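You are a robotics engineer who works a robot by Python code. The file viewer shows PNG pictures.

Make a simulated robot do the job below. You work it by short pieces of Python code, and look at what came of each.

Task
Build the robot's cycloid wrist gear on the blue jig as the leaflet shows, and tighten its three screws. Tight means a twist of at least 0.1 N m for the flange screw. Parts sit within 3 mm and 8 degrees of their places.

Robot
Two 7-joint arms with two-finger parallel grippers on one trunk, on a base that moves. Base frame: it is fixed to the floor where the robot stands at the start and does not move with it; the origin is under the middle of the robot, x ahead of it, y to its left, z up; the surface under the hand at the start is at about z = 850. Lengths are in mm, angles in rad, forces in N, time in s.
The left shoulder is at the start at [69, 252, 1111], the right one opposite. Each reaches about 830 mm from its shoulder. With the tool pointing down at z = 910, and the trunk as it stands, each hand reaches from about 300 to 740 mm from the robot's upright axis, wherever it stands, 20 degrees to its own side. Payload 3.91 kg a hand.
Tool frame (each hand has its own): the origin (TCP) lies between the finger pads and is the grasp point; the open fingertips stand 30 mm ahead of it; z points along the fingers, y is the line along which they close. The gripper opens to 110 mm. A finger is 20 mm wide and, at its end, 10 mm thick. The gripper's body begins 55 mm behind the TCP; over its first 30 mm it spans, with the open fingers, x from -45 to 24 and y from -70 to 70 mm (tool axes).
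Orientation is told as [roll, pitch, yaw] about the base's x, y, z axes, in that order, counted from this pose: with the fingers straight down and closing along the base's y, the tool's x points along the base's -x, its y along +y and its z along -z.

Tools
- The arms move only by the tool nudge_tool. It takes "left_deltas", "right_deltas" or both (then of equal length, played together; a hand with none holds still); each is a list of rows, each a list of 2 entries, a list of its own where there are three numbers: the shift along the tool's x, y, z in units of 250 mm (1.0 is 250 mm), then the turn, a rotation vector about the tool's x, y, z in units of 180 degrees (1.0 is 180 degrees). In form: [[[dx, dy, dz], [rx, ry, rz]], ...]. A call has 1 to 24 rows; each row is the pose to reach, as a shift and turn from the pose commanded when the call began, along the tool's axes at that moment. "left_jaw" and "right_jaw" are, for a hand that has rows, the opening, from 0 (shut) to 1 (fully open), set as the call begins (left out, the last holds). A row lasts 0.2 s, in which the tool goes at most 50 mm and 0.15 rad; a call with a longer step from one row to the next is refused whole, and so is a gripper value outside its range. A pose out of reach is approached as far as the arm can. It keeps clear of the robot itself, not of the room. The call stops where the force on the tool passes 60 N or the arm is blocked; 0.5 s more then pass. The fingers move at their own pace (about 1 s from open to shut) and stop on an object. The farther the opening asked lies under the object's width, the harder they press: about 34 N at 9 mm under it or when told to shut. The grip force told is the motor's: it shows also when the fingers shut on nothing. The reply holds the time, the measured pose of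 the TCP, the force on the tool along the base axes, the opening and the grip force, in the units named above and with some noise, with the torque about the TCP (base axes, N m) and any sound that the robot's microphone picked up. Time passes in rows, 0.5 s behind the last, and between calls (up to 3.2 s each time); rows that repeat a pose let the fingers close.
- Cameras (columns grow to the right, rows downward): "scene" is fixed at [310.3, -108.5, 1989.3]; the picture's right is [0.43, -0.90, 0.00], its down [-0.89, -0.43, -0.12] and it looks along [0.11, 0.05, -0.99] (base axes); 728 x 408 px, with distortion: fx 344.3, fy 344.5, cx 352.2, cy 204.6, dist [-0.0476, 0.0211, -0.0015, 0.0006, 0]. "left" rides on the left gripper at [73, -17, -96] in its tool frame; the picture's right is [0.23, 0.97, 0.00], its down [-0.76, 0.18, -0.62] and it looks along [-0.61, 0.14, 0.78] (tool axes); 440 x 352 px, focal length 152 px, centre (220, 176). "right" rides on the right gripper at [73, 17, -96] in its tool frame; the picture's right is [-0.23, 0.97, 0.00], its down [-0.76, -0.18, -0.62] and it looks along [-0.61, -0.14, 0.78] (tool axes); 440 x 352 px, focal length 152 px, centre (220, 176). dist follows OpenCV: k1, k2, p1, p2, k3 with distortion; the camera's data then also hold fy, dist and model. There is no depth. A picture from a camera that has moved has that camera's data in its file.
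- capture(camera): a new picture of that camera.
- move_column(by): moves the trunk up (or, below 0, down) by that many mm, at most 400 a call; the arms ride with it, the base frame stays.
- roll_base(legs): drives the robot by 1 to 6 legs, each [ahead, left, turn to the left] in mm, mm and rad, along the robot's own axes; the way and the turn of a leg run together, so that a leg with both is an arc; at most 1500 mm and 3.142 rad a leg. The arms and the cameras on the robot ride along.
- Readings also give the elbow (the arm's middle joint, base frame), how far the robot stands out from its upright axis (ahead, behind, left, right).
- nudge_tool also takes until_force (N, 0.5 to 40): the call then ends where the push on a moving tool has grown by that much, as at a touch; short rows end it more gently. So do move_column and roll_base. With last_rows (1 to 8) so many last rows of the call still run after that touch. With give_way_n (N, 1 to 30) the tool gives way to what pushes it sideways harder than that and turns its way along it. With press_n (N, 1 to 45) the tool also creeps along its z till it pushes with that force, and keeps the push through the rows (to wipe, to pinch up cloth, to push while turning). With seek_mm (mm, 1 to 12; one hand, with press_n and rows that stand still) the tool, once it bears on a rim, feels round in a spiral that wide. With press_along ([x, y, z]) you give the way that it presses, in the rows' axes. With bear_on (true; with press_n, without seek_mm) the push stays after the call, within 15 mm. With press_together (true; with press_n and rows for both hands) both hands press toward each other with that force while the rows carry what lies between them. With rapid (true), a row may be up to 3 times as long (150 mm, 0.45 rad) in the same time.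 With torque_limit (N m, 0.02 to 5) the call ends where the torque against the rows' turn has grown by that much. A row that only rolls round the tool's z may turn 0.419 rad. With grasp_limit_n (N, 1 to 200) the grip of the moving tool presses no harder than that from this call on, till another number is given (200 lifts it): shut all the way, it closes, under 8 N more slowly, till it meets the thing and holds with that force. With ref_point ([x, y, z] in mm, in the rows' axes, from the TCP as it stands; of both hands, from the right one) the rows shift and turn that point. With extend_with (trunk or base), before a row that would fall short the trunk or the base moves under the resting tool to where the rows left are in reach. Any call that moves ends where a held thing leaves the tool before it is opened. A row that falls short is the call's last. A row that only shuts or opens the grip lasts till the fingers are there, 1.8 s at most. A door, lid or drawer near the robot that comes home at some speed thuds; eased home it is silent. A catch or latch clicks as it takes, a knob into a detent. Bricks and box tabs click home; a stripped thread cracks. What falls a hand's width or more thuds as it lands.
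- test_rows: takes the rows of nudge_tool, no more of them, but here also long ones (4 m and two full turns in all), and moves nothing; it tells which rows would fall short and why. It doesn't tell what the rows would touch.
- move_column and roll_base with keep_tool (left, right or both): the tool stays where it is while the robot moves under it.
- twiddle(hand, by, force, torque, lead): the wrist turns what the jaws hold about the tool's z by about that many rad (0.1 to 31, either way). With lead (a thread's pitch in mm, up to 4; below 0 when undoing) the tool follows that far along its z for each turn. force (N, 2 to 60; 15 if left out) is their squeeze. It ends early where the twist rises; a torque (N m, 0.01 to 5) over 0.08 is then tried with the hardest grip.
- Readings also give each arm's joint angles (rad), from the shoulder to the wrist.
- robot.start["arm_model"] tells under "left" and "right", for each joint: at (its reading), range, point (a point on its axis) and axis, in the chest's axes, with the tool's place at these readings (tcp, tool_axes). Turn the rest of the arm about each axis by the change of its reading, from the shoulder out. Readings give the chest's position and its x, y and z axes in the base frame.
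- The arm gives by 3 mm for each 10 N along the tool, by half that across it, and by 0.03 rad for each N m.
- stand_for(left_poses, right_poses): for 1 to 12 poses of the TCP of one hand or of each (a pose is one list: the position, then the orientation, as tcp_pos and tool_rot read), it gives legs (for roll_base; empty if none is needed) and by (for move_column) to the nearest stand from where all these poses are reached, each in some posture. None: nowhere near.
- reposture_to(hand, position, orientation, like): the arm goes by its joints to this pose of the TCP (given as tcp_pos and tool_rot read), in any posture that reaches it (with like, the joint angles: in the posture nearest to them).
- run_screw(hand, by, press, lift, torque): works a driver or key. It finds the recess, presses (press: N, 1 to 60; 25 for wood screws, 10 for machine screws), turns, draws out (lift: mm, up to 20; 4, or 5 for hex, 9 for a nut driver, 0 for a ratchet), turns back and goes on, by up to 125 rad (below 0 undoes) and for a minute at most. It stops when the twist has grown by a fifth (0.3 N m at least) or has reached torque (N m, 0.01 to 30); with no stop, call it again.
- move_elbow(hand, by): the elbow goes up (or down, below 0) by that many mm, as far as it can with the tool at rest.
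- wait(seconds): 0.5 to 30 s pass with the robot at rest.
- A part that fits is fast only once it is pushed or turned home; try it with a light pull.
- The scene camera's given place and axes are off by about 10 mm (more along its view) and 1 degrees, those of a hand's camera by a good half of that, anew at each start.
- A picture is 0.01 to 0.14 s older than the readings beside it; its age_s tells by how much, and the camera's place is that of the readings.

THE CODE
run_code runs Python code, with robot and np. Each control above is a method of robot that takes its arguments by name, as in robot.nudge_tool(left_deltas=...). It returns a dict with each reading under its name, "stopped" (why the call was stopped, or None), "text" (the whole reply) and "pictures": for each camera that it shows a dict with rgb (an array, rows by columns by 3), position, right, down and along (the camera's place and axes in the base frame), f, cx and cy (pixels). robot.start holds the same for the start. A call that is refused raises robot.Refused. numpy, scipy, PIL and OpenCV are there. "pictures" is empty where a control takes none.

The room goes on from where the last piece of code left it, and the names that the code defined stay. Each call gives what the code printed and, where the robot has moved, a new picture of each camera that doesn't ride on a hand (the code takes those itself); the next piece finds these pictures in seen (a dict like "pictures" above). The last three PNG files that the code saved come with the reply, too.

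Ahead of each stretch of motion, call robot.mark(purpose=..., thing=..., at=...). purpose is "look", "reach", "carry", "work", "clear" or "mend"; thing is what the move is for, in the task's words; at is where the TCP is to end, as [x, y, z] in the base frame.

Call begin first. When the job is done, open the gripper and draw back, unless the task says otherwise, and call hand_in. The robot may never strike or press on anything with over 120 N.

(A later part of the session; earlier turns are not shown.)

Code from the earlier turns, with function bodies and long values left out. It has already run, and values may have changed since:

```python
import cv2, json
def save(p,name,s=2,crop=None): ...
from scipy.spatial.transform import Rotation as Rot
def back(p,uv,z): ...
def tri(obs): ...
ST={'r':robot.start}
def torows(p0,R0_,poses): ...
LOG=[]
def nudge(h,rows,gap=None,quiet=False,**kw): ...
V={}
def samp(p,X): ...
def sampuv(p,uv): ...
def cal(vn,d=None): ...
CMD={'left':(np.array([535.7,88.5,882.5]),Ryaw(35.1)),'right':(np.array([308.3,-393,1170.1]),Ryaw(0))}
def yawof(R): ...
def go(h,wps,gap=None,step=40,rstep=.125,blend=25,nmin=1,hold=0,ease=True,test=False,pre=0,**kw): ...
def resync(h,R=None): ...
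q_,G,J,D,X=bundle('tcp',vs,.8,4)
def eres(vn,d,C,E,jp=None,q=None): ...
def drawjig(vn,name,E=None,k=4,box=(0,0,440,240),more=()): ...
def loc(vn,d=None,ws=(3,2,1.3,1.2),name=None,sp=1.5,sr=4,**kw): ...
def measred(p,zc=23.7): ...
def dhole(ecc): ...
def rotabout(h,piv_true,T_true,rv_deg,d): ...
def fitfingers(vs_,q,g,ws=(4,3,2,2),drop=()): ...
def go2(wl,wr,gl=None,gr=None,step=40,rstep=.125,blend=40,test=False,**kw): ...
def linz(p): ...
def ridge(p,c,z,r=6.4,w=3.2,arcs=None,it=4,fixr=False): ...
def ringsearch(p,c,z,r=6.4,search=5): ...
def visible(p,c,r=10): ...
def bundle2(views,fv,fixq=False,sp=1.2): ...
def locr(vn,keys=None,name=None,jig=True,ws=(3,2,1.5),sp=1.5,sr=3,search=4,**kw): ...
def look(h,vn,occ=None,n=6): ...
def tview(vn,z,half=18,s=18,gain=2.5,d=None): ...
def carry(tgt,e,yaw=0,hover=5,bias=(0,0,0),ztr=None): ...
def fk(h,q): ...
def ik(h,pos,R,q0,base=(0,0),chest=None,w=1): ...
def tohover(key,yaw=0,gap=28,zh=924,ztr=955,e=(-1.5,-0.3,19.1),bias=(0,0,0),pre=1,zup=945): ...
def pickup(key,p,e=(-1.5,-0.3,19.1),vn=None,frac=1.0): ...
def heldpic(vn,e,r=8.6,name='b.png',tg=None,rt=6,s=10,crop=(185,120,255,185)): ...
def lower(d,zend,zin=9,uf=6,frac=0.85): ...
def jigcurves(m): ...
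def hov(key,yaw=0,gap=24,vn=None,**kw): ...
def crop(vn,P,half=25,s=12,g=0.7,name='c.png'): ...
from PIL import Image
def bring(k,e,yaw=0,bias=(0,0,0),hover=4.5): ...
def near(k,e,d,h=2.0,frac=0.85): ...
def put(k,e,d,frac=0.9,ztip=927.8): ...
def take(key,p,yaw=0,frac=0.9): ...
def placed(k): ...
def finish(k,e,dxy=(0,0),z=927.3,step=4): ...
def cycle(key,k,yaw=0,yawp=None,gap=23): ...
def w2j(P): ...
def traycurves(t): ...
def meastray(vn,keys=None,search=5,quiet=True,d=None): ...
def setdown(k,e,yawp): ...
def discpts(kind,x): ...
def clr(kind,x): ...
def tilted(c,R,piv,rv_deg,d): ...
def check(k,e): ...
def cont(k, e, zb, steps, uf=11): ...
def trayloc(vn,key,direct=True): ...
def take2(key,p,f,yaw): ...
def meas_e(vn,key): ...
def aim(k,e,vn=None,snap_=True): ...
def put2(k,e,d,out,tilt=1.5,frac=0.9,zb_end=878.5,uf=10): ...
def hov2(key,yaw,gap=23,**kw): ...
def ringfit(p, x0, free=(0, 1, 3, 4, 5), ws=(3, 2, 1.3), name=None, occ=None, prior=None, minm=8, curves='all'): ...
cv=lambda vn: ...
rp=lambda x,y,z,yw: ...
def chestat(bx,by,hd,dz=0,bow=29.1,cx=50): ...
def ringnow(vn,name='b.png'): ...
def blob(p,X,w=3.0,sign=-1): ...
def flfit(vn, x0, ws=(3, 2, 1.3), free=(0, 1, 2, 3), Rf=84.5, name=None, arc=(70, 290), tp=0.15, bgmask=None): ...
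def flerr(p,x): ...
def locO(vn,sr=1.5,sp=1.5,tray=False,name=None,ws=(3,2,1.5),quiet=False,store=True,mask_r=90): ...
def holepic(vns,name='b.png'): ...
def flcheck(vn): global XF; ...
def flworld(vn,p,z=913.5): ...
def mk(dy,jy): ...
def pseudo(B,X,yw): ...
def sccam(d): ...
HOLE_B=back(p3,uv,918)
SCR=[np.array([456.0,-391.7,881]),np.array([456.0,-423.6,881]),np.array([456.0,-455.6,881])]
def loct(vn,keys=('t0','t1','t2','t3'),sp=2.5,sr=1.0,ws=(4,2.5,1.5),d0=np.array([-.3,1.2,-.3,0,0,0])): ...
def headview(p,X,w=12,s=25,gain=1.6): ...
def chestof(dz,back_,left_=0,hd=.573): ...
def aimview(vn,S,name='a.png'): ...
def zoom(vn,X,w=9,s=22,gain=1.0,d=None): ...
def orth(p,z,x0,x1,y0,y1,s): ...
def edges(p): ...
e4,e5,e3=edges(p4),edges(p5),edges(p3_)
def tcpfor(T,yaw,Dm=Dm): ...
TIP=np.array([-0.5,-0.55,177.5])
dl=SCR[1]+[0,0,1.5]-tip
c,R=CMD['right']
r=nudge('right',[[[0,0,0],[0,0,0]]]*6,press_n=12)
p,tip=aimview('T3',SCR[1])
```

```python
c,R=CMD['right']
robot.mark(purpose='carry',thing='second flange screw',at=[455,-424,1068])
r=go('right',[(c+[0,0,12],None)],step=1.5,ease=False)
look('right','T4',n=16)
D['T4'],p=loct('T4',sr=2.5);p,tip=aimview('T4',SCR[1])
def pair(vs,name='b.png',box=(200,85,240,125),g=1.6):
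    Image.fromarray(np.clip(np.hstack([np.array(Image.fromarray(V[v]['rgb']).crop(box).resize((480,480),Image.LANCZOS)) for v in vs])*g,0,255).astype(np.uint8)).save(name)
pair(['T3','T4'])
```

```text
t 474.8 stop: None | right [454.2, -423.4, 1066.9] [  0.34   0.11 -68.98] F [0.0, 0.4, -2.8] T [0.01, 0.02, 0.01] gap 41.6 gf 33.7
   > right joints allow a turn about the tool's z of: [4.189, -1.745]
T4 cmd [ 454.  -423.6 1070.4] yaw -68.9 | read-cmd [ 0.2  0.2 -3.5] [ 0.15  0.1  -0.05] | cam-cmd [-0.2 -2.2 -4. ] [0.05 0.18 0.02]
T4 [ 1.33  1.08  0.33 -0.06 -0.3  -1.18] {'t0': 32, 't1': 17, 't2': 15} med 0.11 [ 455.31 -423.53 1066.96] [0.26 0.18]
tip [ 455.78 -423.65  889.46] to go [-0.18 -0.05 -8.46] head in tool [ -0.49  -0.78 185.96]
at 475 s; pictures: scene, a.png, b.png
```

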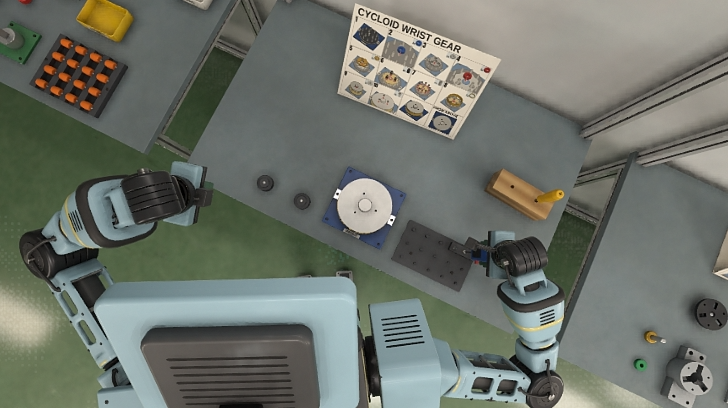

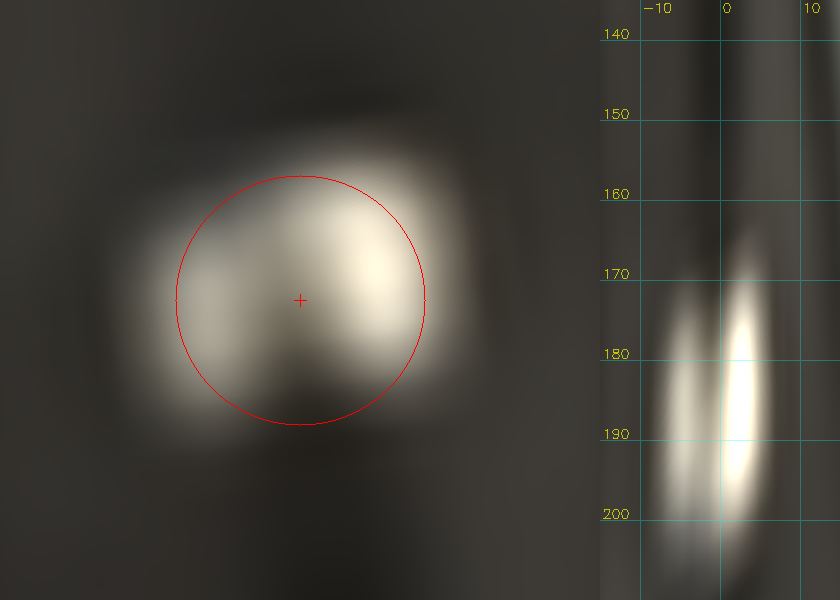

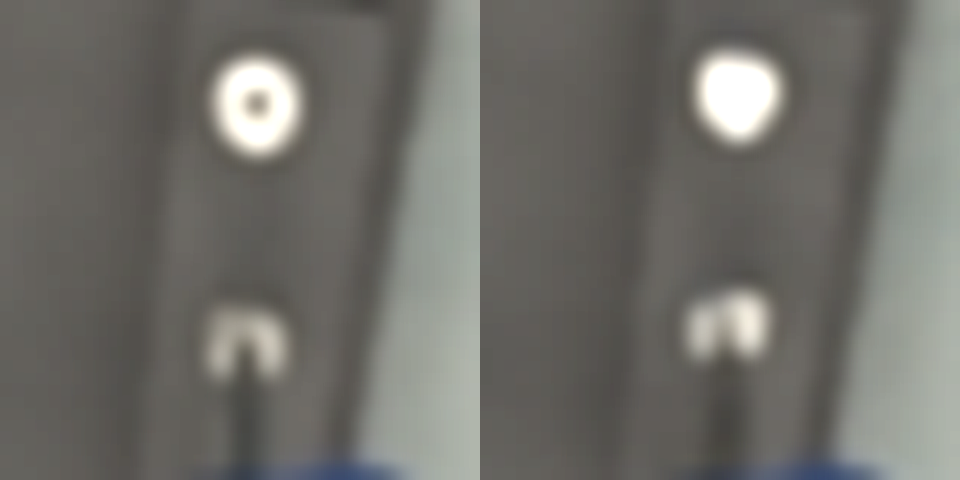

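```python
def bodyedges(vn):
    p=V[vn];f=p['f32'];o=[]
    # black panel edges (blue vs black) : front edge and rear edge rows, left/right edge columns
    for u,v0 in((212,131.5),(222,130),(208,164.5),(222,162.5)):
        vs=np.arange(v0-3,v0+3,.05);I=np.mean([sampuv(p,np.stack([vs*0+u+du,vs-du*.17],-1)[None])[0][:,2] for du in(-2,-1,0,1,2)],0);g=abs(np.gradient(I));w=np.clip(g-.5*g.max(),0,None);o.append((vs*w).sum()/w.sum())
    for v,u0 in((138,203.8),(158,198.7),(136,228),(156,229.3)):
        us=np.arange(u0-3,u0+3,.05);I=np.mean([sampuv(p,np.stack([us,us*0+v+dv],-1)[None])[0][:,2] for dv in(-1,0,1)],0);g=abs(np.gradient(I));w=np.clip(g-.5*g.max(),0,None);o.append((us*w).sum()/w.sum())
    return np.array(o)
e0=bodyedges('B4');print(e0.round(2))
for vn in('B5','S0','S2','S3','S7','S8','S11','T0','T3','T4'):print(vn,(bodyedges(vn)-e0).round(2))
# all earlier views of the standing driver
for vn in('B1','B2','B3'):save(V[vn],vn+'.png',4,(140,60,300,220))
```

```text
[130.98 128.59 165.05 162.48 202.64 198.05 228.33 230.  ]
B5 [-1.42  0.08  0.01 -0.17  0.05 -0.02  0.   -0.05]
S0 [-0.24 -0.12 -0.14 -0.23 -0.11 -0.05 -0.09 -0.05]
S2 [-0.26 -0.21 -0.13 -0.22 -0.11 -0.05 -0.12 -0.04]
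S3 [-0.26 -0.17 -0.19 -0.3  -0.08 -0.05 -0.17 -0.06]
S7 [-0.27 -0.14 -0.12 -0.26 -0.04 -0.04 -0.15 -0.06]
S8 [-0.45 -0.32 -0.61 -0.67 -0.3  -0.18 -0.22 -0.09]
S11 [-0.44 -0.36 -0.64 -0.86 -0.27 -0.14 -0.24 -0.09]
T0 [-0.46 -0.35 -0.62 -0.84 -0.27 -0.18 -0.25 -0.09]
T3 [-0.37 -0.32 -0.42 -0.64 -0.25 -0.17 -0.29 -0.11]
T4 [-0.37 -0.32 -0.44 -0.64 -0.24 -0.17 -0.29 -0.11]
at 475 s; pictures: B1.png, B2.png, B3.png
```

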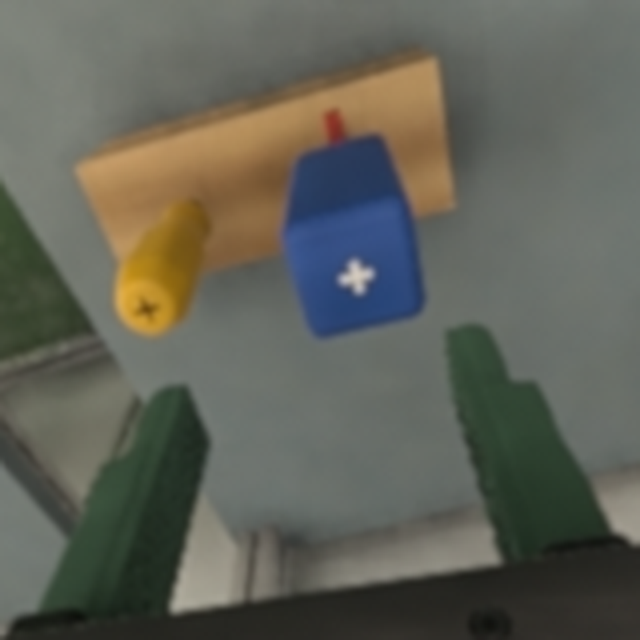

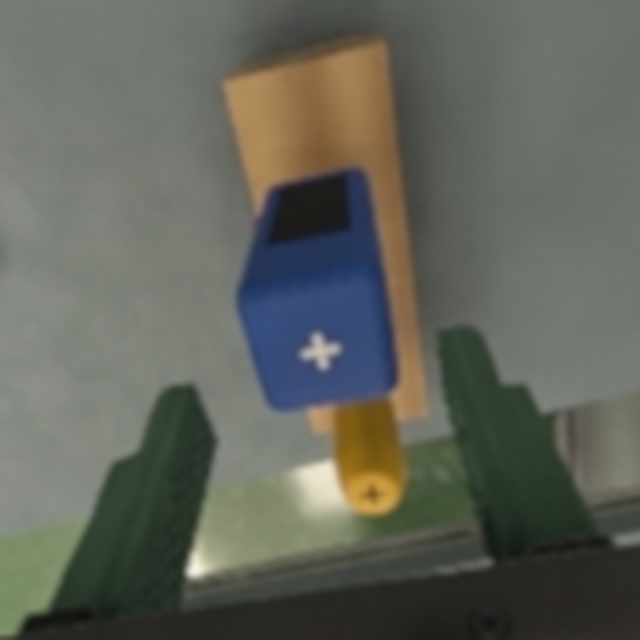

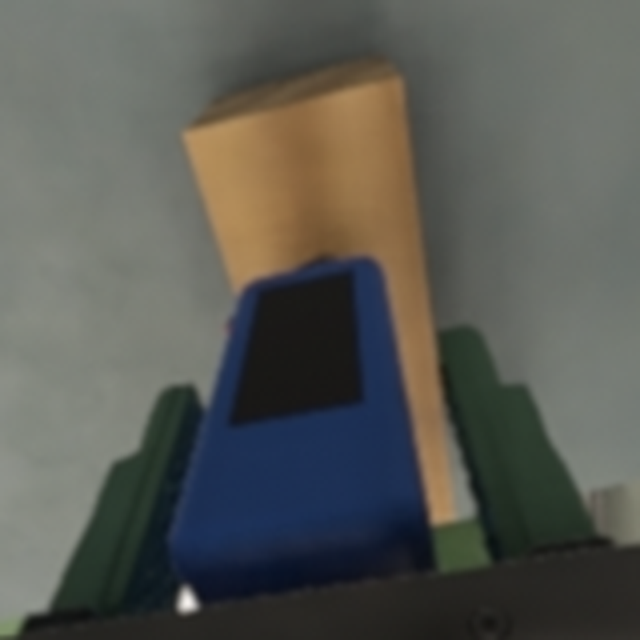

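```python
resync('right');PK=[]
def peck(vn,S,dxy,up=0,zc=1053.8,hold=3):
    c,R=CMD['right'];wp=[]
    if up: wp+=[c+[0,0,up]]
    a=np.array([c[0]+dxy[0],c[1]+dxy[1],1060.8]);wp+=[a]
    wp+=[np.array([a[0],a[1],z]) for z in np.linspace(1060.8,zc,4)[1:]];wp+=[wp[-1]]*hold
    if not up and c[2]>1064: wp=[(c+a)/2]+wp
    r=nudge('right',torows(c,R,[(w,R) for w in wp]));CMD['right']=(wp[-1],R)
    look('right',vn,n=12);D[vn],p=loct(vn,sr=2.5);p,tip=aimview(vn,S)
    PK.append((vn,(tip-S).round(2),r['right_tcp_pos'],r.get('right_mean force')));print(PK[-1]);return r
robot.mark(purpose='work',thing='second flange screw',at=[455,-423,1056])
r=peck('T5',SCR[1],(-.5,.7))
```

```text
t 476.5 stop: None | right [453.4, -421.8, 1058.7] [  0.34   0.   -68.98] F [0.0, -0.8, 7.9] T [-0.01, 0.04, 0.05] gap 41.6 gf 34.2
   > right joints allow a turn about the tool's z of: [4.189, -1.745]
T5 cmd [ 453.5 -423.9 1053.8] yaw -68.9 | read-cmd [-0.1  2.1  4.9] [-0.06 -0.08 -0.04] | cam-cmd [ 1.  -0.2  5.1] [-0.26 -0.21  0.12]
T5 [ 0.84  1.1   0.57 -0.01 -0.18 -0.79] {'t0': 32, 't1': 17, 't2': 15} med 0.10 [ 454.79 -421.87 1059.35] [0.4  0.02]
tip [ 455.69 -422.47  881.86] to go [-0.09 -1.23 -0.86] head in tool [ -1.61  -1.08 178.35]
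('T5', array([0.09, 1.23, 0.86]), [453.4, -421.8, 1058.7], [-0.38, -0.21, 8.24])
at 478 s; pictures: scene, a.png
```

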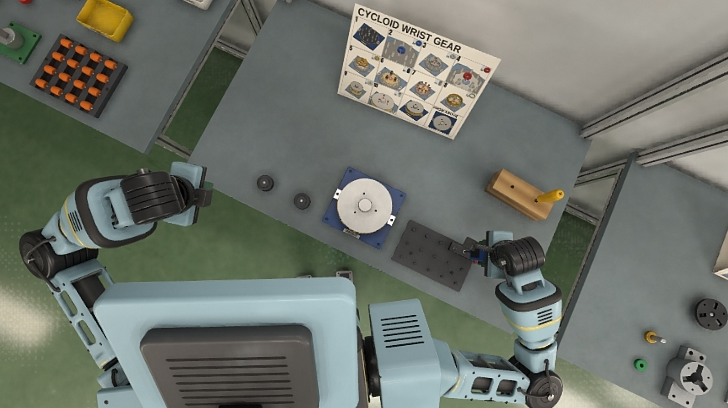

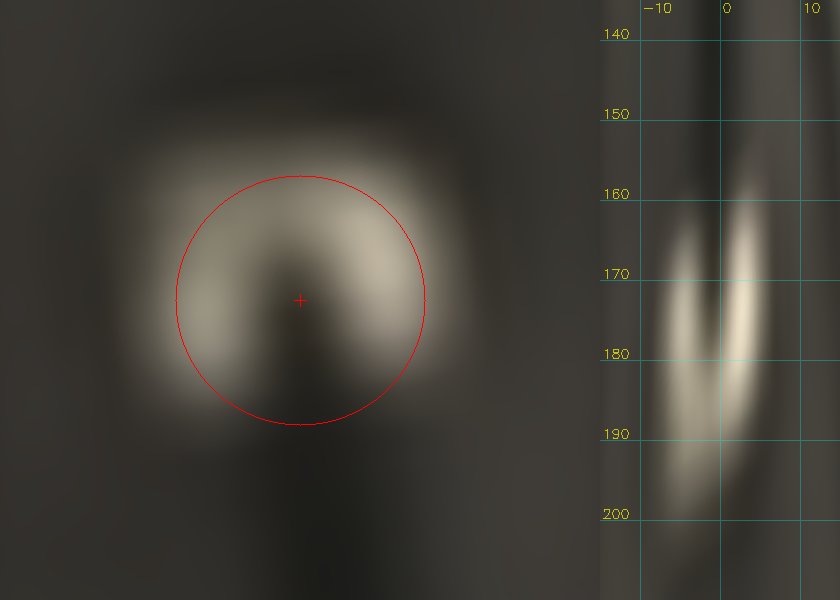

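```python
vs=['S6','S7','S8','T1','T2','T3','T5','T4']
ims=[]
for v in vs:
    a=np.arange(-8,8,1/18);G=np.stack(np.meshgrid(a,a),-1)+[220.8,113.8];I=sampuv(V[v],G).astype(np.float32)
    bg=np.median(I.mean(-1));W=np.clip(I.mean(-1)-bg-8,0,25)
    print(v,(W[...,None]*G).sum((0,1))/W.sum())
    im=np.clip(I*2,0,255).astype(np.uint8).copy();cv2.drawMarker(im,(144,144),(255,0,0),0,10,1);cv2.circle(im,(144,144),66,(255,0,0),1);cv2.putText(im,v,(2,14),0,.5,(255,255,0),1);ims.append(im)
Image.fromarray(np.vstack([np.hstack(ims[:4]),np.hstack(ims[4:])])).save('a.png')
print(LOG[-1]['text'])
```

```text
S6 [221.82382246 112.32446947]
S7 [221.97842736 112.75816853]
S8 [220.91545097 113.73422974]
T1 [220.09313902 113.00047803]
T2 [220.87687413 113.62027649]
T3 [220.6765358  113.52960427]
T5 [220.63701633 113.5616515 ]
T4 [220.86602867 112.07071929]
time_s: 476.5
left_tcp_pos: [282.6, 237.2, 1259.3]
left_tool_rot: [0.199, 0.063, -1.334]
left_force: [0.0, 0.1, 0.5]
left_mean force: [0.06, 0.53, -0.25]
left_wrist_torque: [-0.02, -0.02, 0.02]
left_finger_gap: 14.5
left_gripper_force: 0.1
left_joint angles: [1.765, 0.517, -1.091, 1.927, 1.62, -1.995, -0.52]
left_elbow: [62.4, 415.1, 1304.0]
right_tcp_pos: [453.4, -421.8, 1058.7]
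right_tool_rot: [0.006, 0.0, -1.204]
right_force: [0.0, -0.8, 7.9]
right_mean force: [-0.38, -0.21, 8.24]
right_wrist_torque: [-0.01, 0.04, 0.05]
right_finger_gap: 41.6
right_gripper_force: 34.2
right_joint angles: [-0.808, 0.988, 1.143, 2.285, -1.751, 1.894, -1.185]
right_elbow: [218.2, -599.1, 1155.8]
right joints allow a turn about the tool's z of: [4.189, -1.745]
trunk travel left (down, up): [-517.0, -2.0]
robot x, y, heading: [20.0, -78.2, 0.573]
stands out: [437.0, 280.0, 467.0, 612.0]
chest position: [6.8, -88.9, 1264.3]
chest axes: [[0.8348, 0.5401, -0.1066], [-0.5433, 0.8396, -0.0005], [0.0892, 0.0583, 0.9943]]
at 478 s; pictures: a.png
```

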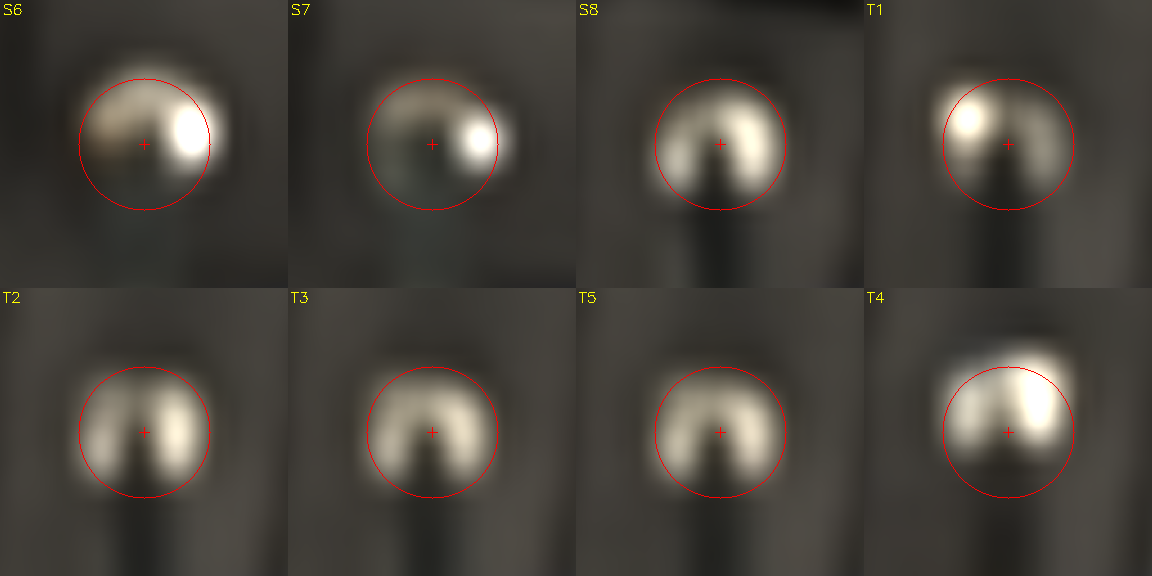

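```python
for i in range(3):
    r=robot.wait(seconds=0.5);ST['r']=r;LOG.append(r)
    print(r['time_s'],r['right_tcp_pos'],r['right_force'],r['right_mean force'],r['right_wrist_torque'],[l for l in r['text'].split('\n') if 'sound' in l.lower() or 'heard' in l.lower()])
look('right','T6',n=12)
def headcen(v):
    a=np.arange(-8,8,1/18);G=np.stack(np.meshgrid(a,a),-1)+[220.8,113.8];I=sampuv(V[v],G).astype(np.float32)
    bg=np.median(I.mean(-1));W=np.clip(I.mean(-1)-bg-8,0,25);c=(W[...,None]*G).sum((0,1))/W.sum()
    im=np.clip(I*2,0,255).astype(np.uint8).copy();cv2.drawMarker(im,(144,144),(255,0,0),0,10,1);cv2.circle(im,(144,144),66,(255,0,0),1);cv2.putText(im,v,(2,14),0,.5,(255,255,0),1)
    return c.round(2),im
def heads(vs,name='a.png'):
    o=[headcen(v) for v in vs];print([(v,c.tolist()) for v,(c,_) in zip(vs,o)]);Image.fromarray(np.hstack([i for _,i in o])).save(name)
heads(['T3','T5','T6'])
```

```text
482.1 [453.1, -421.8, 1058.8] [-0.2, -0.3, 8.7] [-0.03, -0.39, 8.72] [-0.04, -0.01, 0.05] []
482.7 [453.1, -421.8, 1058.7] [0.1, 0.0, 8.6] [-0.27, -0.05, 9.14] [-0.01, 0.01, 0.04] []
483.3 [453.2, -421.8, 1058.7] [0.5, -0.5, 9.4] [-0.3, -0.4, 8.79] [0.02, 0.0, 0.02] []
T6 cmd [ 453.5 -423.9 1053.8] yaw -68.9 | read-cmd [-0.3  2.1  4.9] [-0.06 -0.08 -0.04] | cam-cmd [ 0.8 -0.3  5.1] [-0.27 -0.18  0.11]
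[('T3', [220.68, 113.53]), ('T5', [220.64, 113.56]), ('T6', [220.65, 113.58])]
at 485 s; pictures: scene, a.png
```

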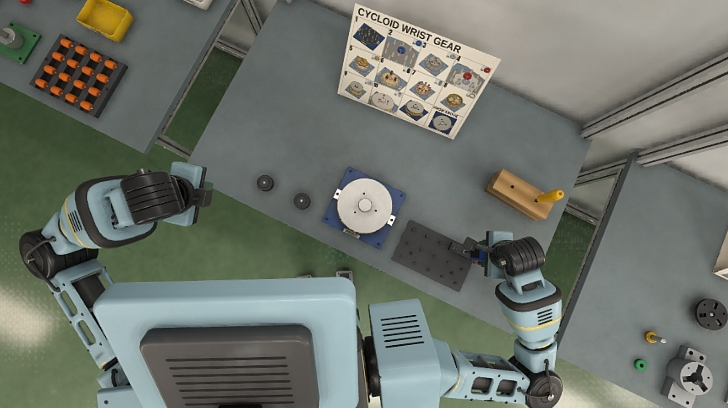

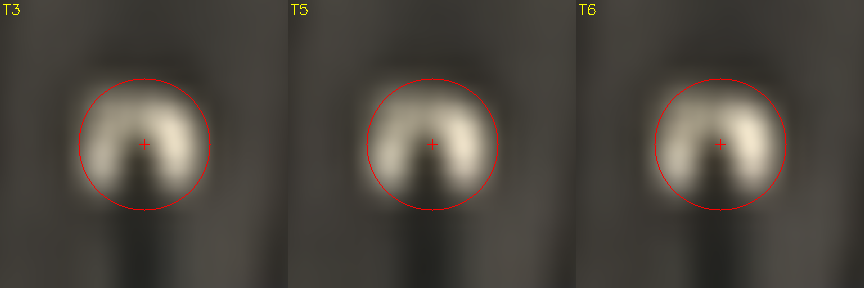

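```python
c,R=CMD['right']
robot.mark(purpose='carry',thing='second flange screw',at=[455,-423,1064])
zs=np.r_[1.2,2.4,2.4+.3*np.arange(1,23)]
r=nudge('right',torows(c,R,[(c+[0,0,z],R) for z in zs]));CMD['right']=(c+[0,0,zs[-1]],R)
look('right','T7',n=16);D['T7'],p=loct('T7',sr=2.5);p,tip=aimview('T7',SCR[1],'b.png')
heads(['T6','T7','T4','T0'])
```

```text
t 490.4 stop: None | right [452.3, -422.4, 1063.7] [  0.23   0.11 -69.1 ] F [0.5, -0.8, -2.7] T [-0.01, 0.0, -0.02] gap 41.6 gf 34.4
   > right joints allow a turn about the tool's z of: [4.189, -1.745]
T7 cmd [ 453.5 -423.9 1062.8] yaw -68.9 | read-cmd [-1.2  1.5  0.9] [ 0.01  0.07 -0.15] | cam-cmd [ 0.2 -1.8  0.8] [-0.1   0.01  0.03]
T7 [ 1.12  1.23 -0.62 -0.02 -0.33 -0.81] {'t0': 32, 't1': 17, 't2': 15} med 0.10 [ 454.12 -422.82 1063.05] [0.22 0.13]
tip [ 454.47 -423.07  885.54] to go [ 1.13 -0.63 -4.54] head in tool [ -1.5    0.26 182.05]
[('T6', [220.65, 113.58]), ('T7', [221.59, 112.93]), ('T4', [220.87, 112.07]), ('T0', [221.66, 112.78])]
at 490 s; pictures: scene, b.png, a.png
```

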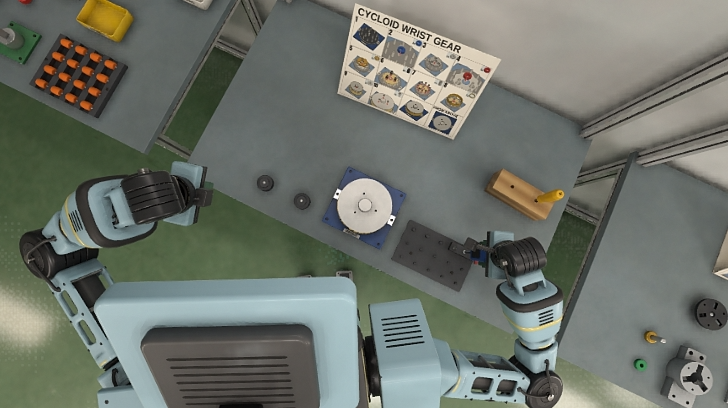

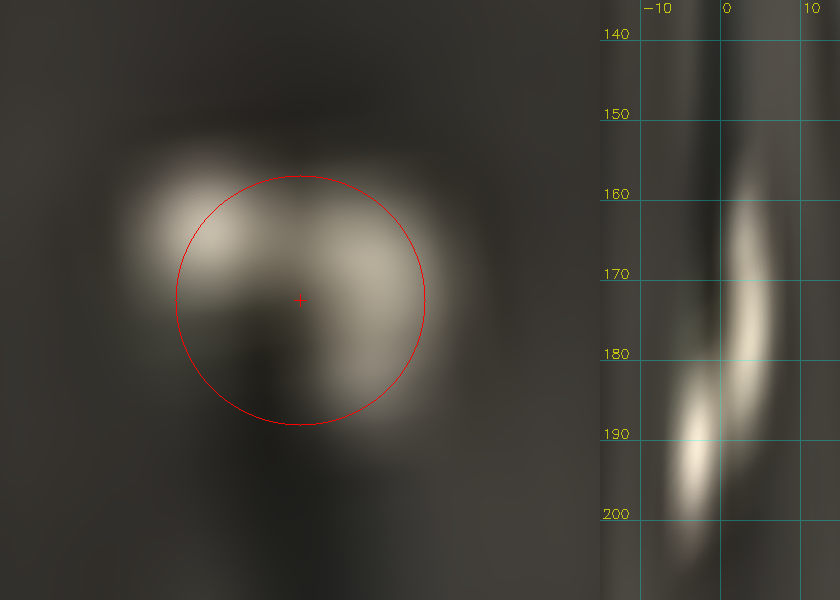

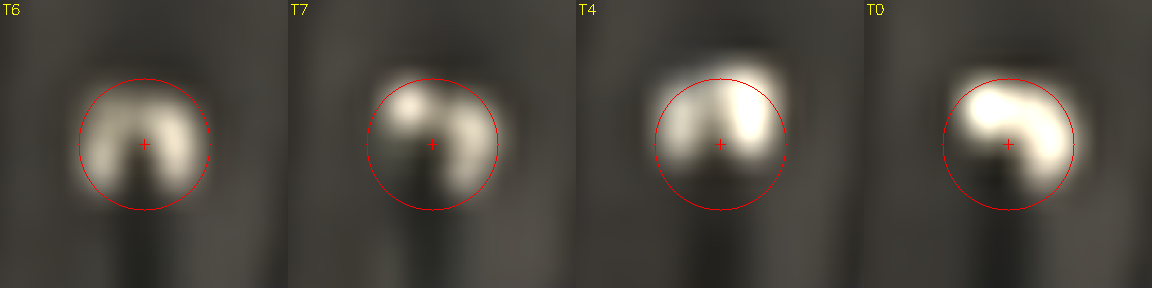

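```python
robot.mark(purpose='work',thing='second flange screw',at=[453,-423,1057])
r=peck('T8',SCR[1],(-.5,-.2),zc=1055.8)
heads(['T6','T7','T8'],'b.png')
```

```text
t 491.9 stop: None | right [452.8, -422.1, 1059.7] [  0.34   0.   -68.98] F [-1.2, -0.4, 7.9] T [0.01, 0.01, 0.04] gap 41.6 gf 33.7
   > right joints allow a turn about the tool's z of: [4.189, -1.745]
T8 cmd [ 453.  -424.1 1055.8] yaw -68.9 | read-cmd [-0.2  2.   3.9] [-0.06 -0.08 -0.04] | cam-cmd [ 1.3 -0.8  2.3] [-0.13 -0.17  0.02]
T8 [ 0.71  0.64  0.54 -0.09 -0.14 -0.36] {'t0': 32, 't1': 17, 't2': 15} med 0.09 [ 454.25 -422.88 1059.42] [0.38 0.08]
tip [ 455.08 -423.3   881.92] to go [ 0.52 -0.4  -0.92] head in tool [ -1.06  -0.21 178.42]
('T8', array([-0.52,  0.4 ,  0.92]), [452.8, -422.1, 1059.7], [0.3, -0.15, 5.01])
[('T6', [220.65, 113.58]), ('T7', [221.59, 112.93]), ('T8', [220.65, 113.48])]
at 494 s; pictures: scene, a.png, b.png
```

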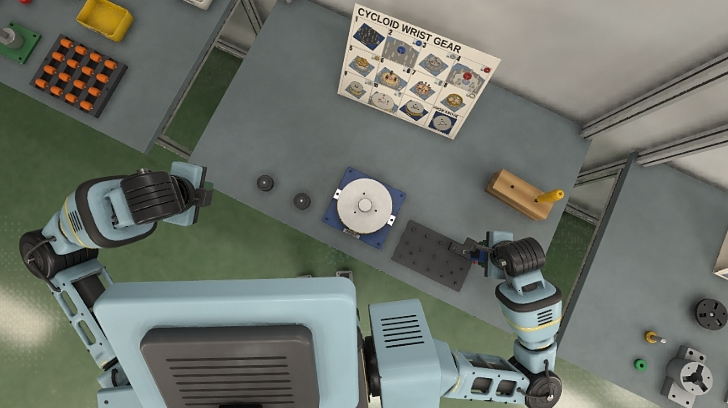

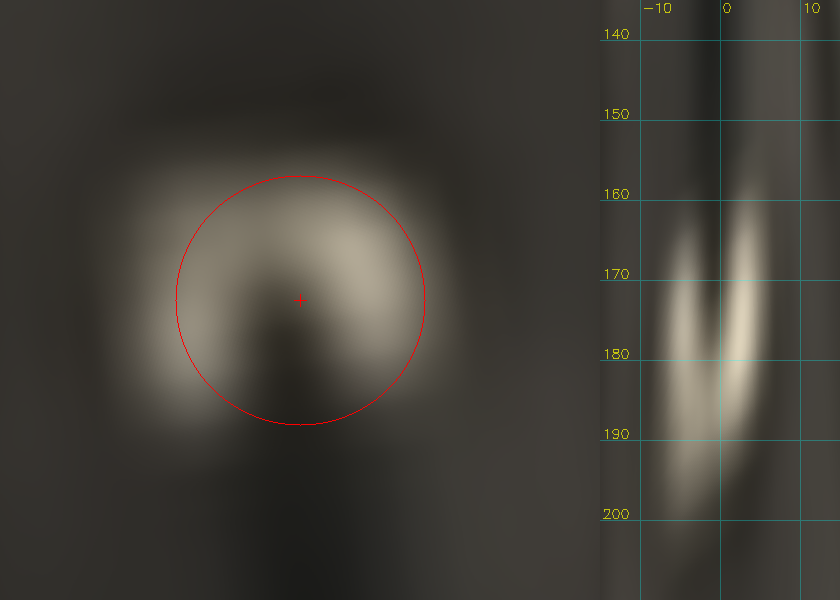

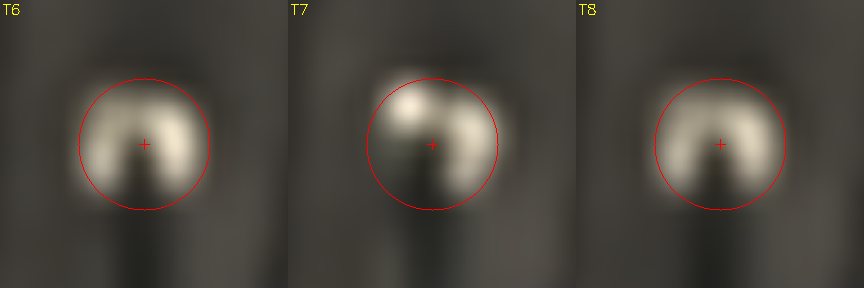

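```python
c,R=CMD['right']
robot.mark(purpose='carry',thing='second flange screw',at=[455,-423,1069])
zs=np.r_[0.8,1.6,1.6+.4*np.arange(1,13),6.4+1.0*np.arange(1,8)];n=len(zs)
xs=np.interp(zs,[0,3.5],[0,1.1]);yw=np.interp(np.arange(n),[0,14],[-70,-95])
y0=yawof(R)
ps=[(c+[x,0,z],Rot.from_euler('z',np.radians(w-y0)).as_matrix()@R) for x,z,w in zip(xs,zs,yw)]
r=nudge('right',torows(c,R,ps));CMD['right']=ps[-1]
look('right','T9',n=16);D['T9'],p=loct('T9',sr=2.5);p,tip=aimview('T9',SCR[1],'b.png')
heads(['T8','T9','T4'])
```

```text
t 498.3 stop: None | right [452.9, -423.2, 1070.0] [  0.34   0.34 -95.11] F [0.1, 0.9, -2.7] T [0.0, 0.03, 0.01] gap 41.6 gf 33.9
   > right joints allow a turn about the tool's z of: [3.665, -2.269]
T9 cmd [ 454.1 -424.1 1069.2] yaw -95.0 | read-cmd [-1.2  0.9  0.8] [ 0.26 -0.07 -0.11] | cam-cmd [ 0.6 -2.6  0.2] [ 0.1  -0.01  0.04]
T9 [ 1.78  0.34 -0.75 -0.4  -0.51 -1.19] {'t0': 44, 't1': 16, 't2': 6} med 0.07 [ 455.56 -424.61 1068.95] [0.37 0.21]
tip [ 456.12 -424.41  891.45] to go [ -0.52   0.71 -10.45] head in tool [  0.12  -1.19 187.94]
[('T8', [220.65, 113.48]), ('T9', [220.81, 111.48]), ('T4', [220.87, 112.07])]
at 498 s; pictures: scene, b.png, a.png
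```

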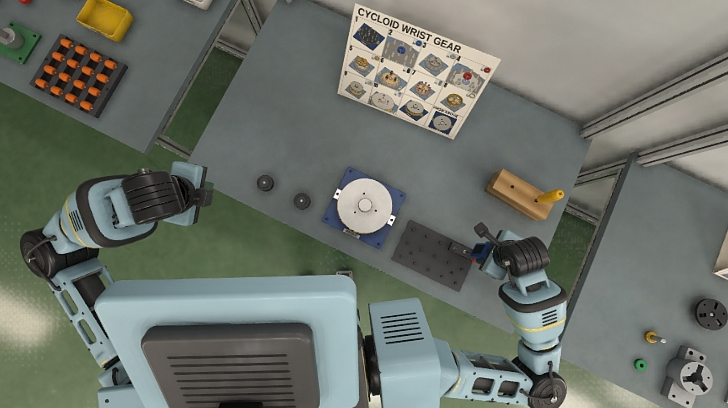

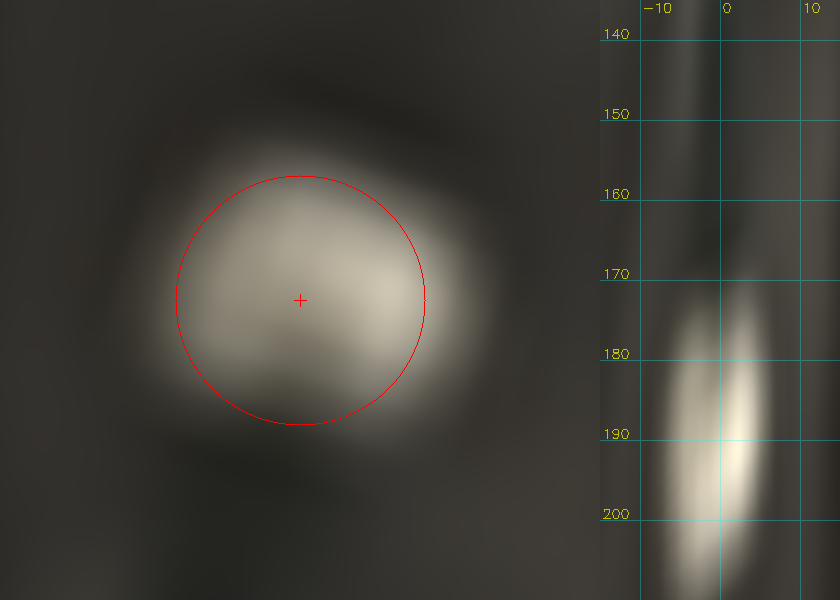

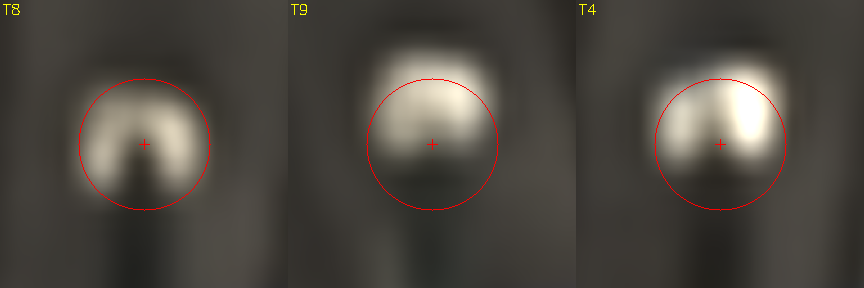

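```python
TIP=np.array([-0.35,-0.55,178.2])
c,R=CMD['right']
tgt=np.array([697.8,-466.8,1109.])
robot.mark(purpose='carry',thing='electric driver',at=tgt.tolist())
r=go('right',[(c+[15,0,38],-95),(np.array([620,-455,1122.]),-95),(tgt+[0,0,9],-95),(tgt,-95)],step=35,blend=18)
look('right','B6',n=12)
DB=np.array([-.3,1.2,-.3,0,0,0])
def holeaim(vn):
    D[vn]=DB.copy();p=cal(vn,DB);e=edges(p)-e5;dd=np.array([e[:4].mean(),e[4:].mean(),0]);print('edge offs',e.round(2))
    H=HOLE_B+dd;tip=p['tcp']+p['R']@TIP;print('hole',H.round(2),'tip',tip.round(2),'to go',(H-tip).round(2),'tilt',np.degrees(p['R'][:2,2]).round(2))
    Image.fromarray(headview(p,H,gain=1.1)).save('a.png');return p,H,tip
p,H,tip=holeaim('B6')
save(V['B6'],'b.png',4,(140,60,300,220))
```

```text
t 501.4 stop: None | right [698.4, -466.4, 1106.6] [ -0.06   0.11 -95.17] F [0.1, -0.2, -2.3] T [0.01, 0.01, 0.03] gap 41.6 gf 33.9
   > right joints allow a turn about the tool's z of: [4.189, -1.745]
B6 cmd [ 697.8 -466.8 1109. ] yaw -95.0 | read-cmd [ 0.6  0.4 -2.4] [ 0.12  0.05 -0.17] | cam-cmd [ 2.6 -2.2 -2.8] [ 0.    0.06 -0.12]
edge offs [1.2  1.15 1.46 1.17 0.39 0.29 0.2  0.38 0.21]
hole [ 698.56 -465.84  918.  ] tip [ 698.34 -466.61  927.91] to go [ 0.23  0.77 -9.91] tilt [-0.05  0.06]
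at 501 s; pictures: scene, a.png, b.png
```

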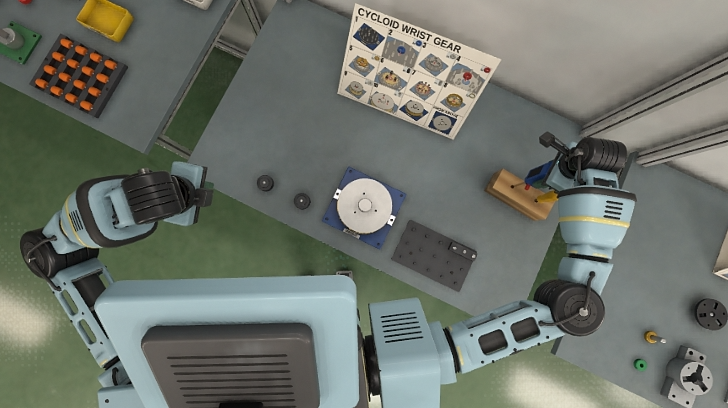

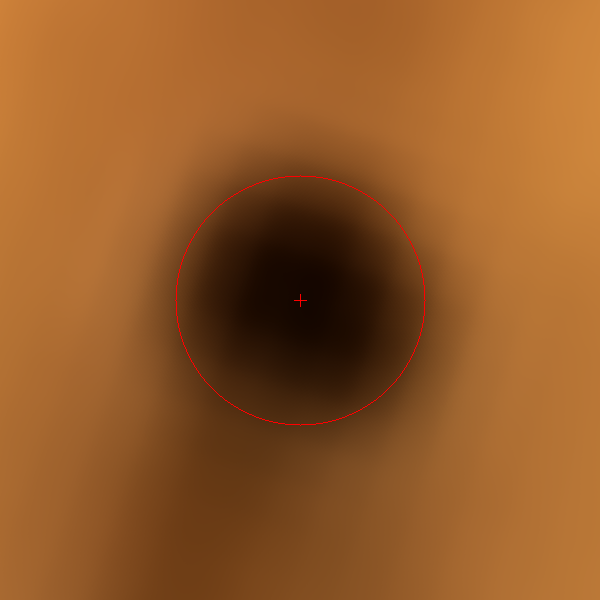

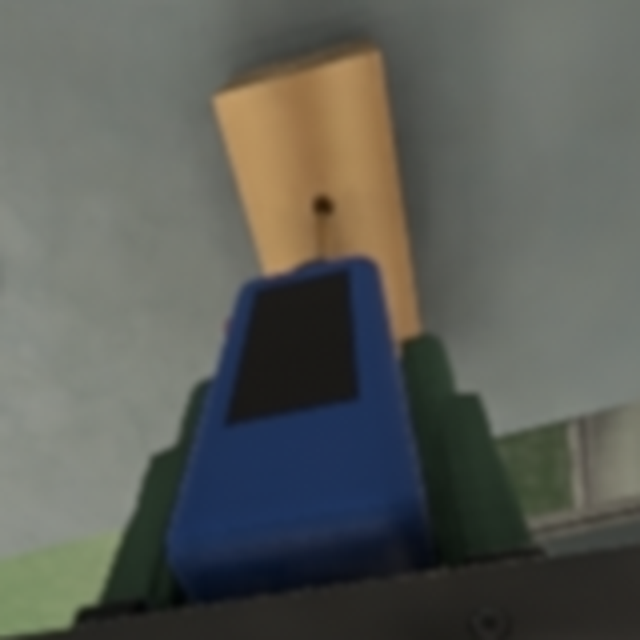

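```python
c,R=CMD['right']
robot.mark(purpose='carry',thing='electric driver',at=[698,-466,1033])
zs=np.r_[np.linspace(-4,-67,14),-69,-71,-72.5,-74,-75.5,-77,-78.5]
ps=[(c+[0.2,0.7,z],R) for z in zs]
r=nudge('right',torows(c,R,ps),until_force=3.5);CMD['right']=ps[-1]
if r['stopped']:resync('right')
look('right','B7',n=8);p,H,tip=holeaim('B7');print((bodyedges('B7')-e0).round(2))
```

```text
t 506.1 stop: stopped in row 21 (right hand): the force on the tool changed by as much as was asked; the commanded pose now lies on the row's line, as far along as the tool got | right [697.9, -464.9, 1035.7] [ -0.06   0.   -95.17] F [-0.3, -0.5, -3.5] T [-0.04, -0.1, -0.01] gap 41.6 gf 33.7
   > right joints allow a turn about the tool's z of: [4.189, -1.745]
   > stopped in row 21 (right hand): the force on the tool changed by as much as was asked; the commanded pose now lies on the row's line, as far along as the tool got
B7 cmd [ 697.8 -466.6 1035.7] yaw -95.1 | read-cmd [ 0.1  1.7 -0. ] [ 0.01 -0.02 -0.04] | cam-cmd [-0.1 -1.7  0. ] [-0.01  0.02  0.04]
edge offs [-0.09  0.02  0.04  0.08  0.41  0.29  0.39  0.48  0.11]
hole [ 697.33 -465.8   918.  ] tip [ 696.69 -465.66  857.22] to go [ 0.64 -0.14 60.78] tilt [-0.08  0.  ]
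[-0.47 -0.34 -0.58 -0.81 -0.21 -0.16 -0.24 -0.08]
at 506 s; pictures: scene, a.png
```

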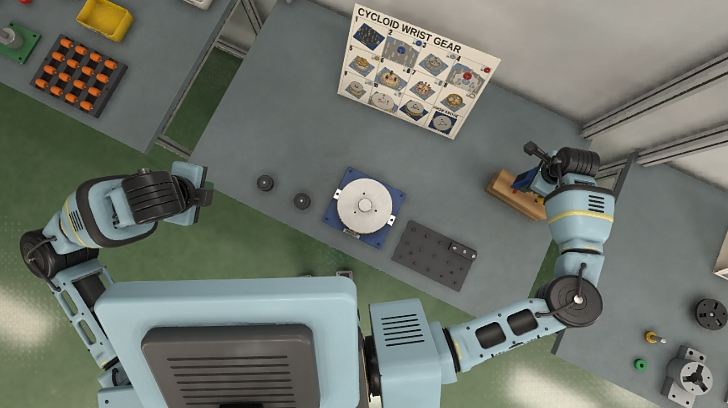

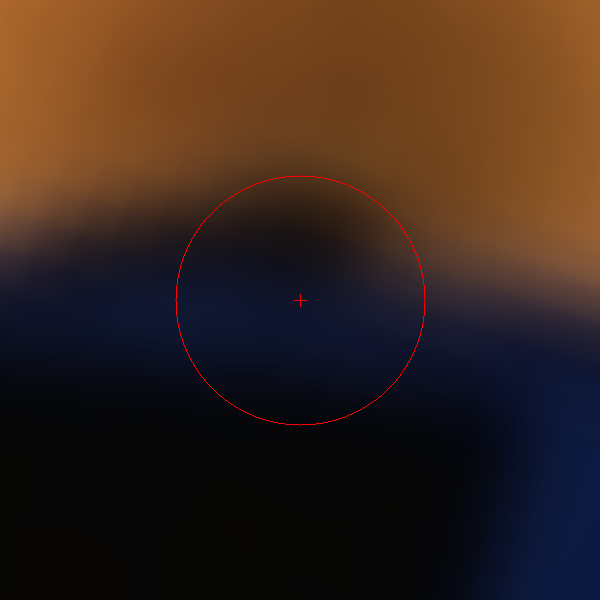

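```python
c,R=CMD['right']
robot.mark(purpose='clear',thing='electric driver',at=[698,-466,1035])
r=go('right',[(c+[0.4,0,-1.2],None)],gap=62,hold=2)
look('right','B8',n=8)
save(V['B8'],'a.png',4,(140,60,300,220));print((bodyedges('B8')-e0).round(2))
import types
fs=[k for k,v in globals().items() if isinstance(v,types.FunctionType)];print(fs)
```

```text
t 507.4 stop: None | right [696.4, -466.6, 1037.2] [ -0.11   0.   -95.17] F [0.6, 0.7, 0.2] T [-0.02, -0.01, 0.02] gap 61.8 gf 0.1
   > right joints allow a turn about the tool's z of: [4.189, -1.745]
B8 cmd [ 698.2 -466.6 1034.5] yaw -95.1 | read-cmd [-1.8 -0.   2.7] [ 0.01  0.04 -0.04] | cam-cmd [ 0.1 -2.1  2.7] [ 0.04 -0.1  -0.02]
[-2.3  -1.4  -2.07 -0.27 -1.25 -1.99 -1.27 -2.69]
['save', 'avg', 'least_squares', 'proj', 'ray', 'back', 'tri', 'ortho', 'planeview', 'Rof', 'Ryaw', 'pose', 'show', 'path', 'torows', 'nudge', 'go', 'snap', 'samp', 'toolview', 'fitc', 'blob', 'meas', 'camaxes', 'toolpose', 'mkcam', 'bundle', 'gf', 'toolcam', 'sampuv', 'edgepts', 'flines', 'drawf', 'getfe', 'fres', 'jigpts', 'cal', 'tryfit', 'f', 'grip', 'yawof', 'campose', 'resync', 'avgR', 'setavg', 'measjig', 'tcam', 'fitline', 'rel', 'pnp', 'still', 'seek', 'outline', 'cyc', 'drawprof', 'hw', 'rectd', 'evalgrip', 'c3', 'eg', 'U', 'fingermask', 'circ', 'disccurves', 'fitcurves', 'seg', 'jigcurves', 'j2w', 'polymask', 'cylpts', 'collect', 'eres', 'drawjig', 'loc', 'look', 'measred', 'dhole', 'rotabout', 'fitfingers', 'go2', 'linz', 'ridge', 'ringsearch', 'visible', 'meastray', 'bundle2', 'locr', 'tview', 'carry', 'fk', 'ik', 'tohover', 'pickup', 'heldpic', 'lower', '_jc0', 'hov', 'take', 'crop', 'bring', 'aim', 'near', 'put', 'placed', 'cycle', 'finish', 'w2j', 'traycurves', '_mt0', 'setdown', 'discpts', 'ex', 'clr', 'tilted', 'check', 'put2',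 'cont', 'trayloc', 'take2', 'meas_e', 'hov2', 'ringfit', 'cv', 'rp', 'chestat', 'ringnow', 'flfit', 'flerr', 'locO', 'holepic', 'flcheck', 'flworld', 'mk', 'pseudo', 'sccam', 'loct', 'headview', 'chestof', 'aimview', 'zoom', 'orth', 'edges', 'tcpfor', 'pair', 'bodyedges', 'peck', 'headcen', 'heads', 'holeaim']
at 507 s; pictures: scene, a.png
```

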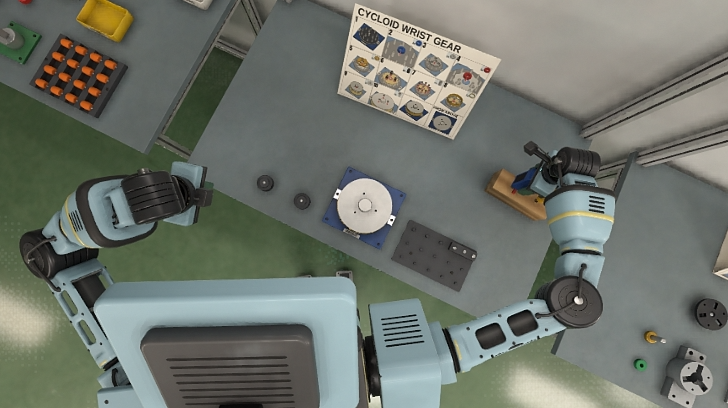

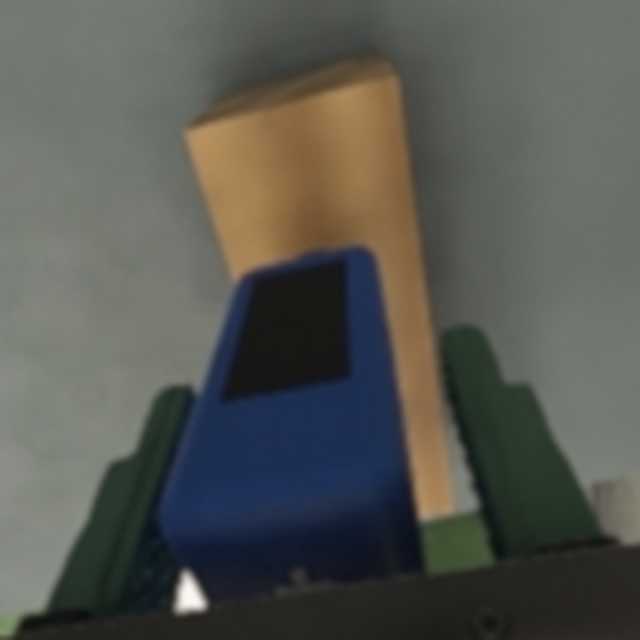

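```python
obs={0:[],1:[]}
for n,i in(('Gr4',0),('Hr4',0),('Gr4',1),('R16',1),('R15',1),('Hr3',1),('Gr3',1),('R11',1),('R10',1),('Hr2',1),('Hr4',1),('R16',2),('R15',2)):
    p=cal(n,D[n]);S=np.array([455.9,[-391.6,-423.6,-455.6][i],881.]);uv=blob(p,S,w=2.0);X=back(p,uv,881);print(n,i,(X-S).round(2),(p['position']-S).round(0))
    obs.setdefault(9,[]).append((dict(p,position=p['position']-[0,S[1],0]),uv))
X,res=tri(obs[9]);print(X,np.array(res).T)
# side views of screw and block: vertical plane through the screws
def sidev(n,S,s=14,w=16):
    p=cal(n,D[n]);d=p['position']-S;d[2]=0;d/=np.linalg.norm(d);t=np.array([-d[1],d[0],0]);a=np.arange(-w,w,1/s);z=np.arange(890,855,-1/s);A,Z=np.meshgrid(a,z)
    P=S*[1,1,0]+A[...,None]*t+Z[...,None]*[0,0,1];im=np.clip(samp(p,P)*1.5,0,255).astype(np.uint8).copy()
    for zz in(881,876,871,866):cv2.line(im,(0,int((890-zz)*s)),(25,int((890-zz)*s)),(255,0,0),1);cv2.putText(im,str(zz),(28,int((890-zz)*s)+4),0,.4,(255,255,0),1)
    return im
Image.fromarray(np.hstack([sidev(n,np.array([455.9,-423.6,881.]),w=11) for n in('Gr4','R16','R11','Gr2')])).save('a.png')
```

```text
Gr4 0 [ 1.46 -1.22  0.  ] [-117.    0.  126.]
Hr4 0 [ 1.31 -0.71  0.  ] [-122.   -1.  146.]
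Gr4 1 [ 0.74 -1.52  0.  ] [-117.   32.  126.]
R16 1 [ 0.1  -1.17  0.  ] [-98.  96. 128.]
R15 1 [ 0.3  -1.15  0.  ] [-99.  97. 148.]
Hr3 1 [ 1.96 -1.72  0.  ] [-126.   69.  146.]
Gr3 1 [ 1.82 -2.73  0.  ] [-126.   67.  131.]
R11 1 [ 1.53 -5.03  0.  ] [-99. 152. 128.]
R10 1 [ 3.22 -6.17  0.  ] [-101.  152.  144.]
Hr2 1 [ 2.21 -3.01  0.  ] [-135.   95.  148.]
Hr4 1 [ 2.01 -2.04  0.  ] [-122.   31.  146.]
R16 2 [ 0.14 -2.34  0.  ] [-98. 128. 128.]
R15 2 [ 0.25 -1.25  0.  ] [-99. 129. 148.]
[455.29733297  -0.88247371 883.30371651] [[ 0.34 -0.13  0.37 -0.72 -0.7  -0.38  0.37  0.77  0.82  0.21  0.2  -0.16 -0.87]
 [-0.09  0.1   0.43  0.89  0.58 -0.19 -0.23 -0.36 -1.55 -0.4  -0.59  0.74  0.64]]
at 507 s; pictures: a.png
```

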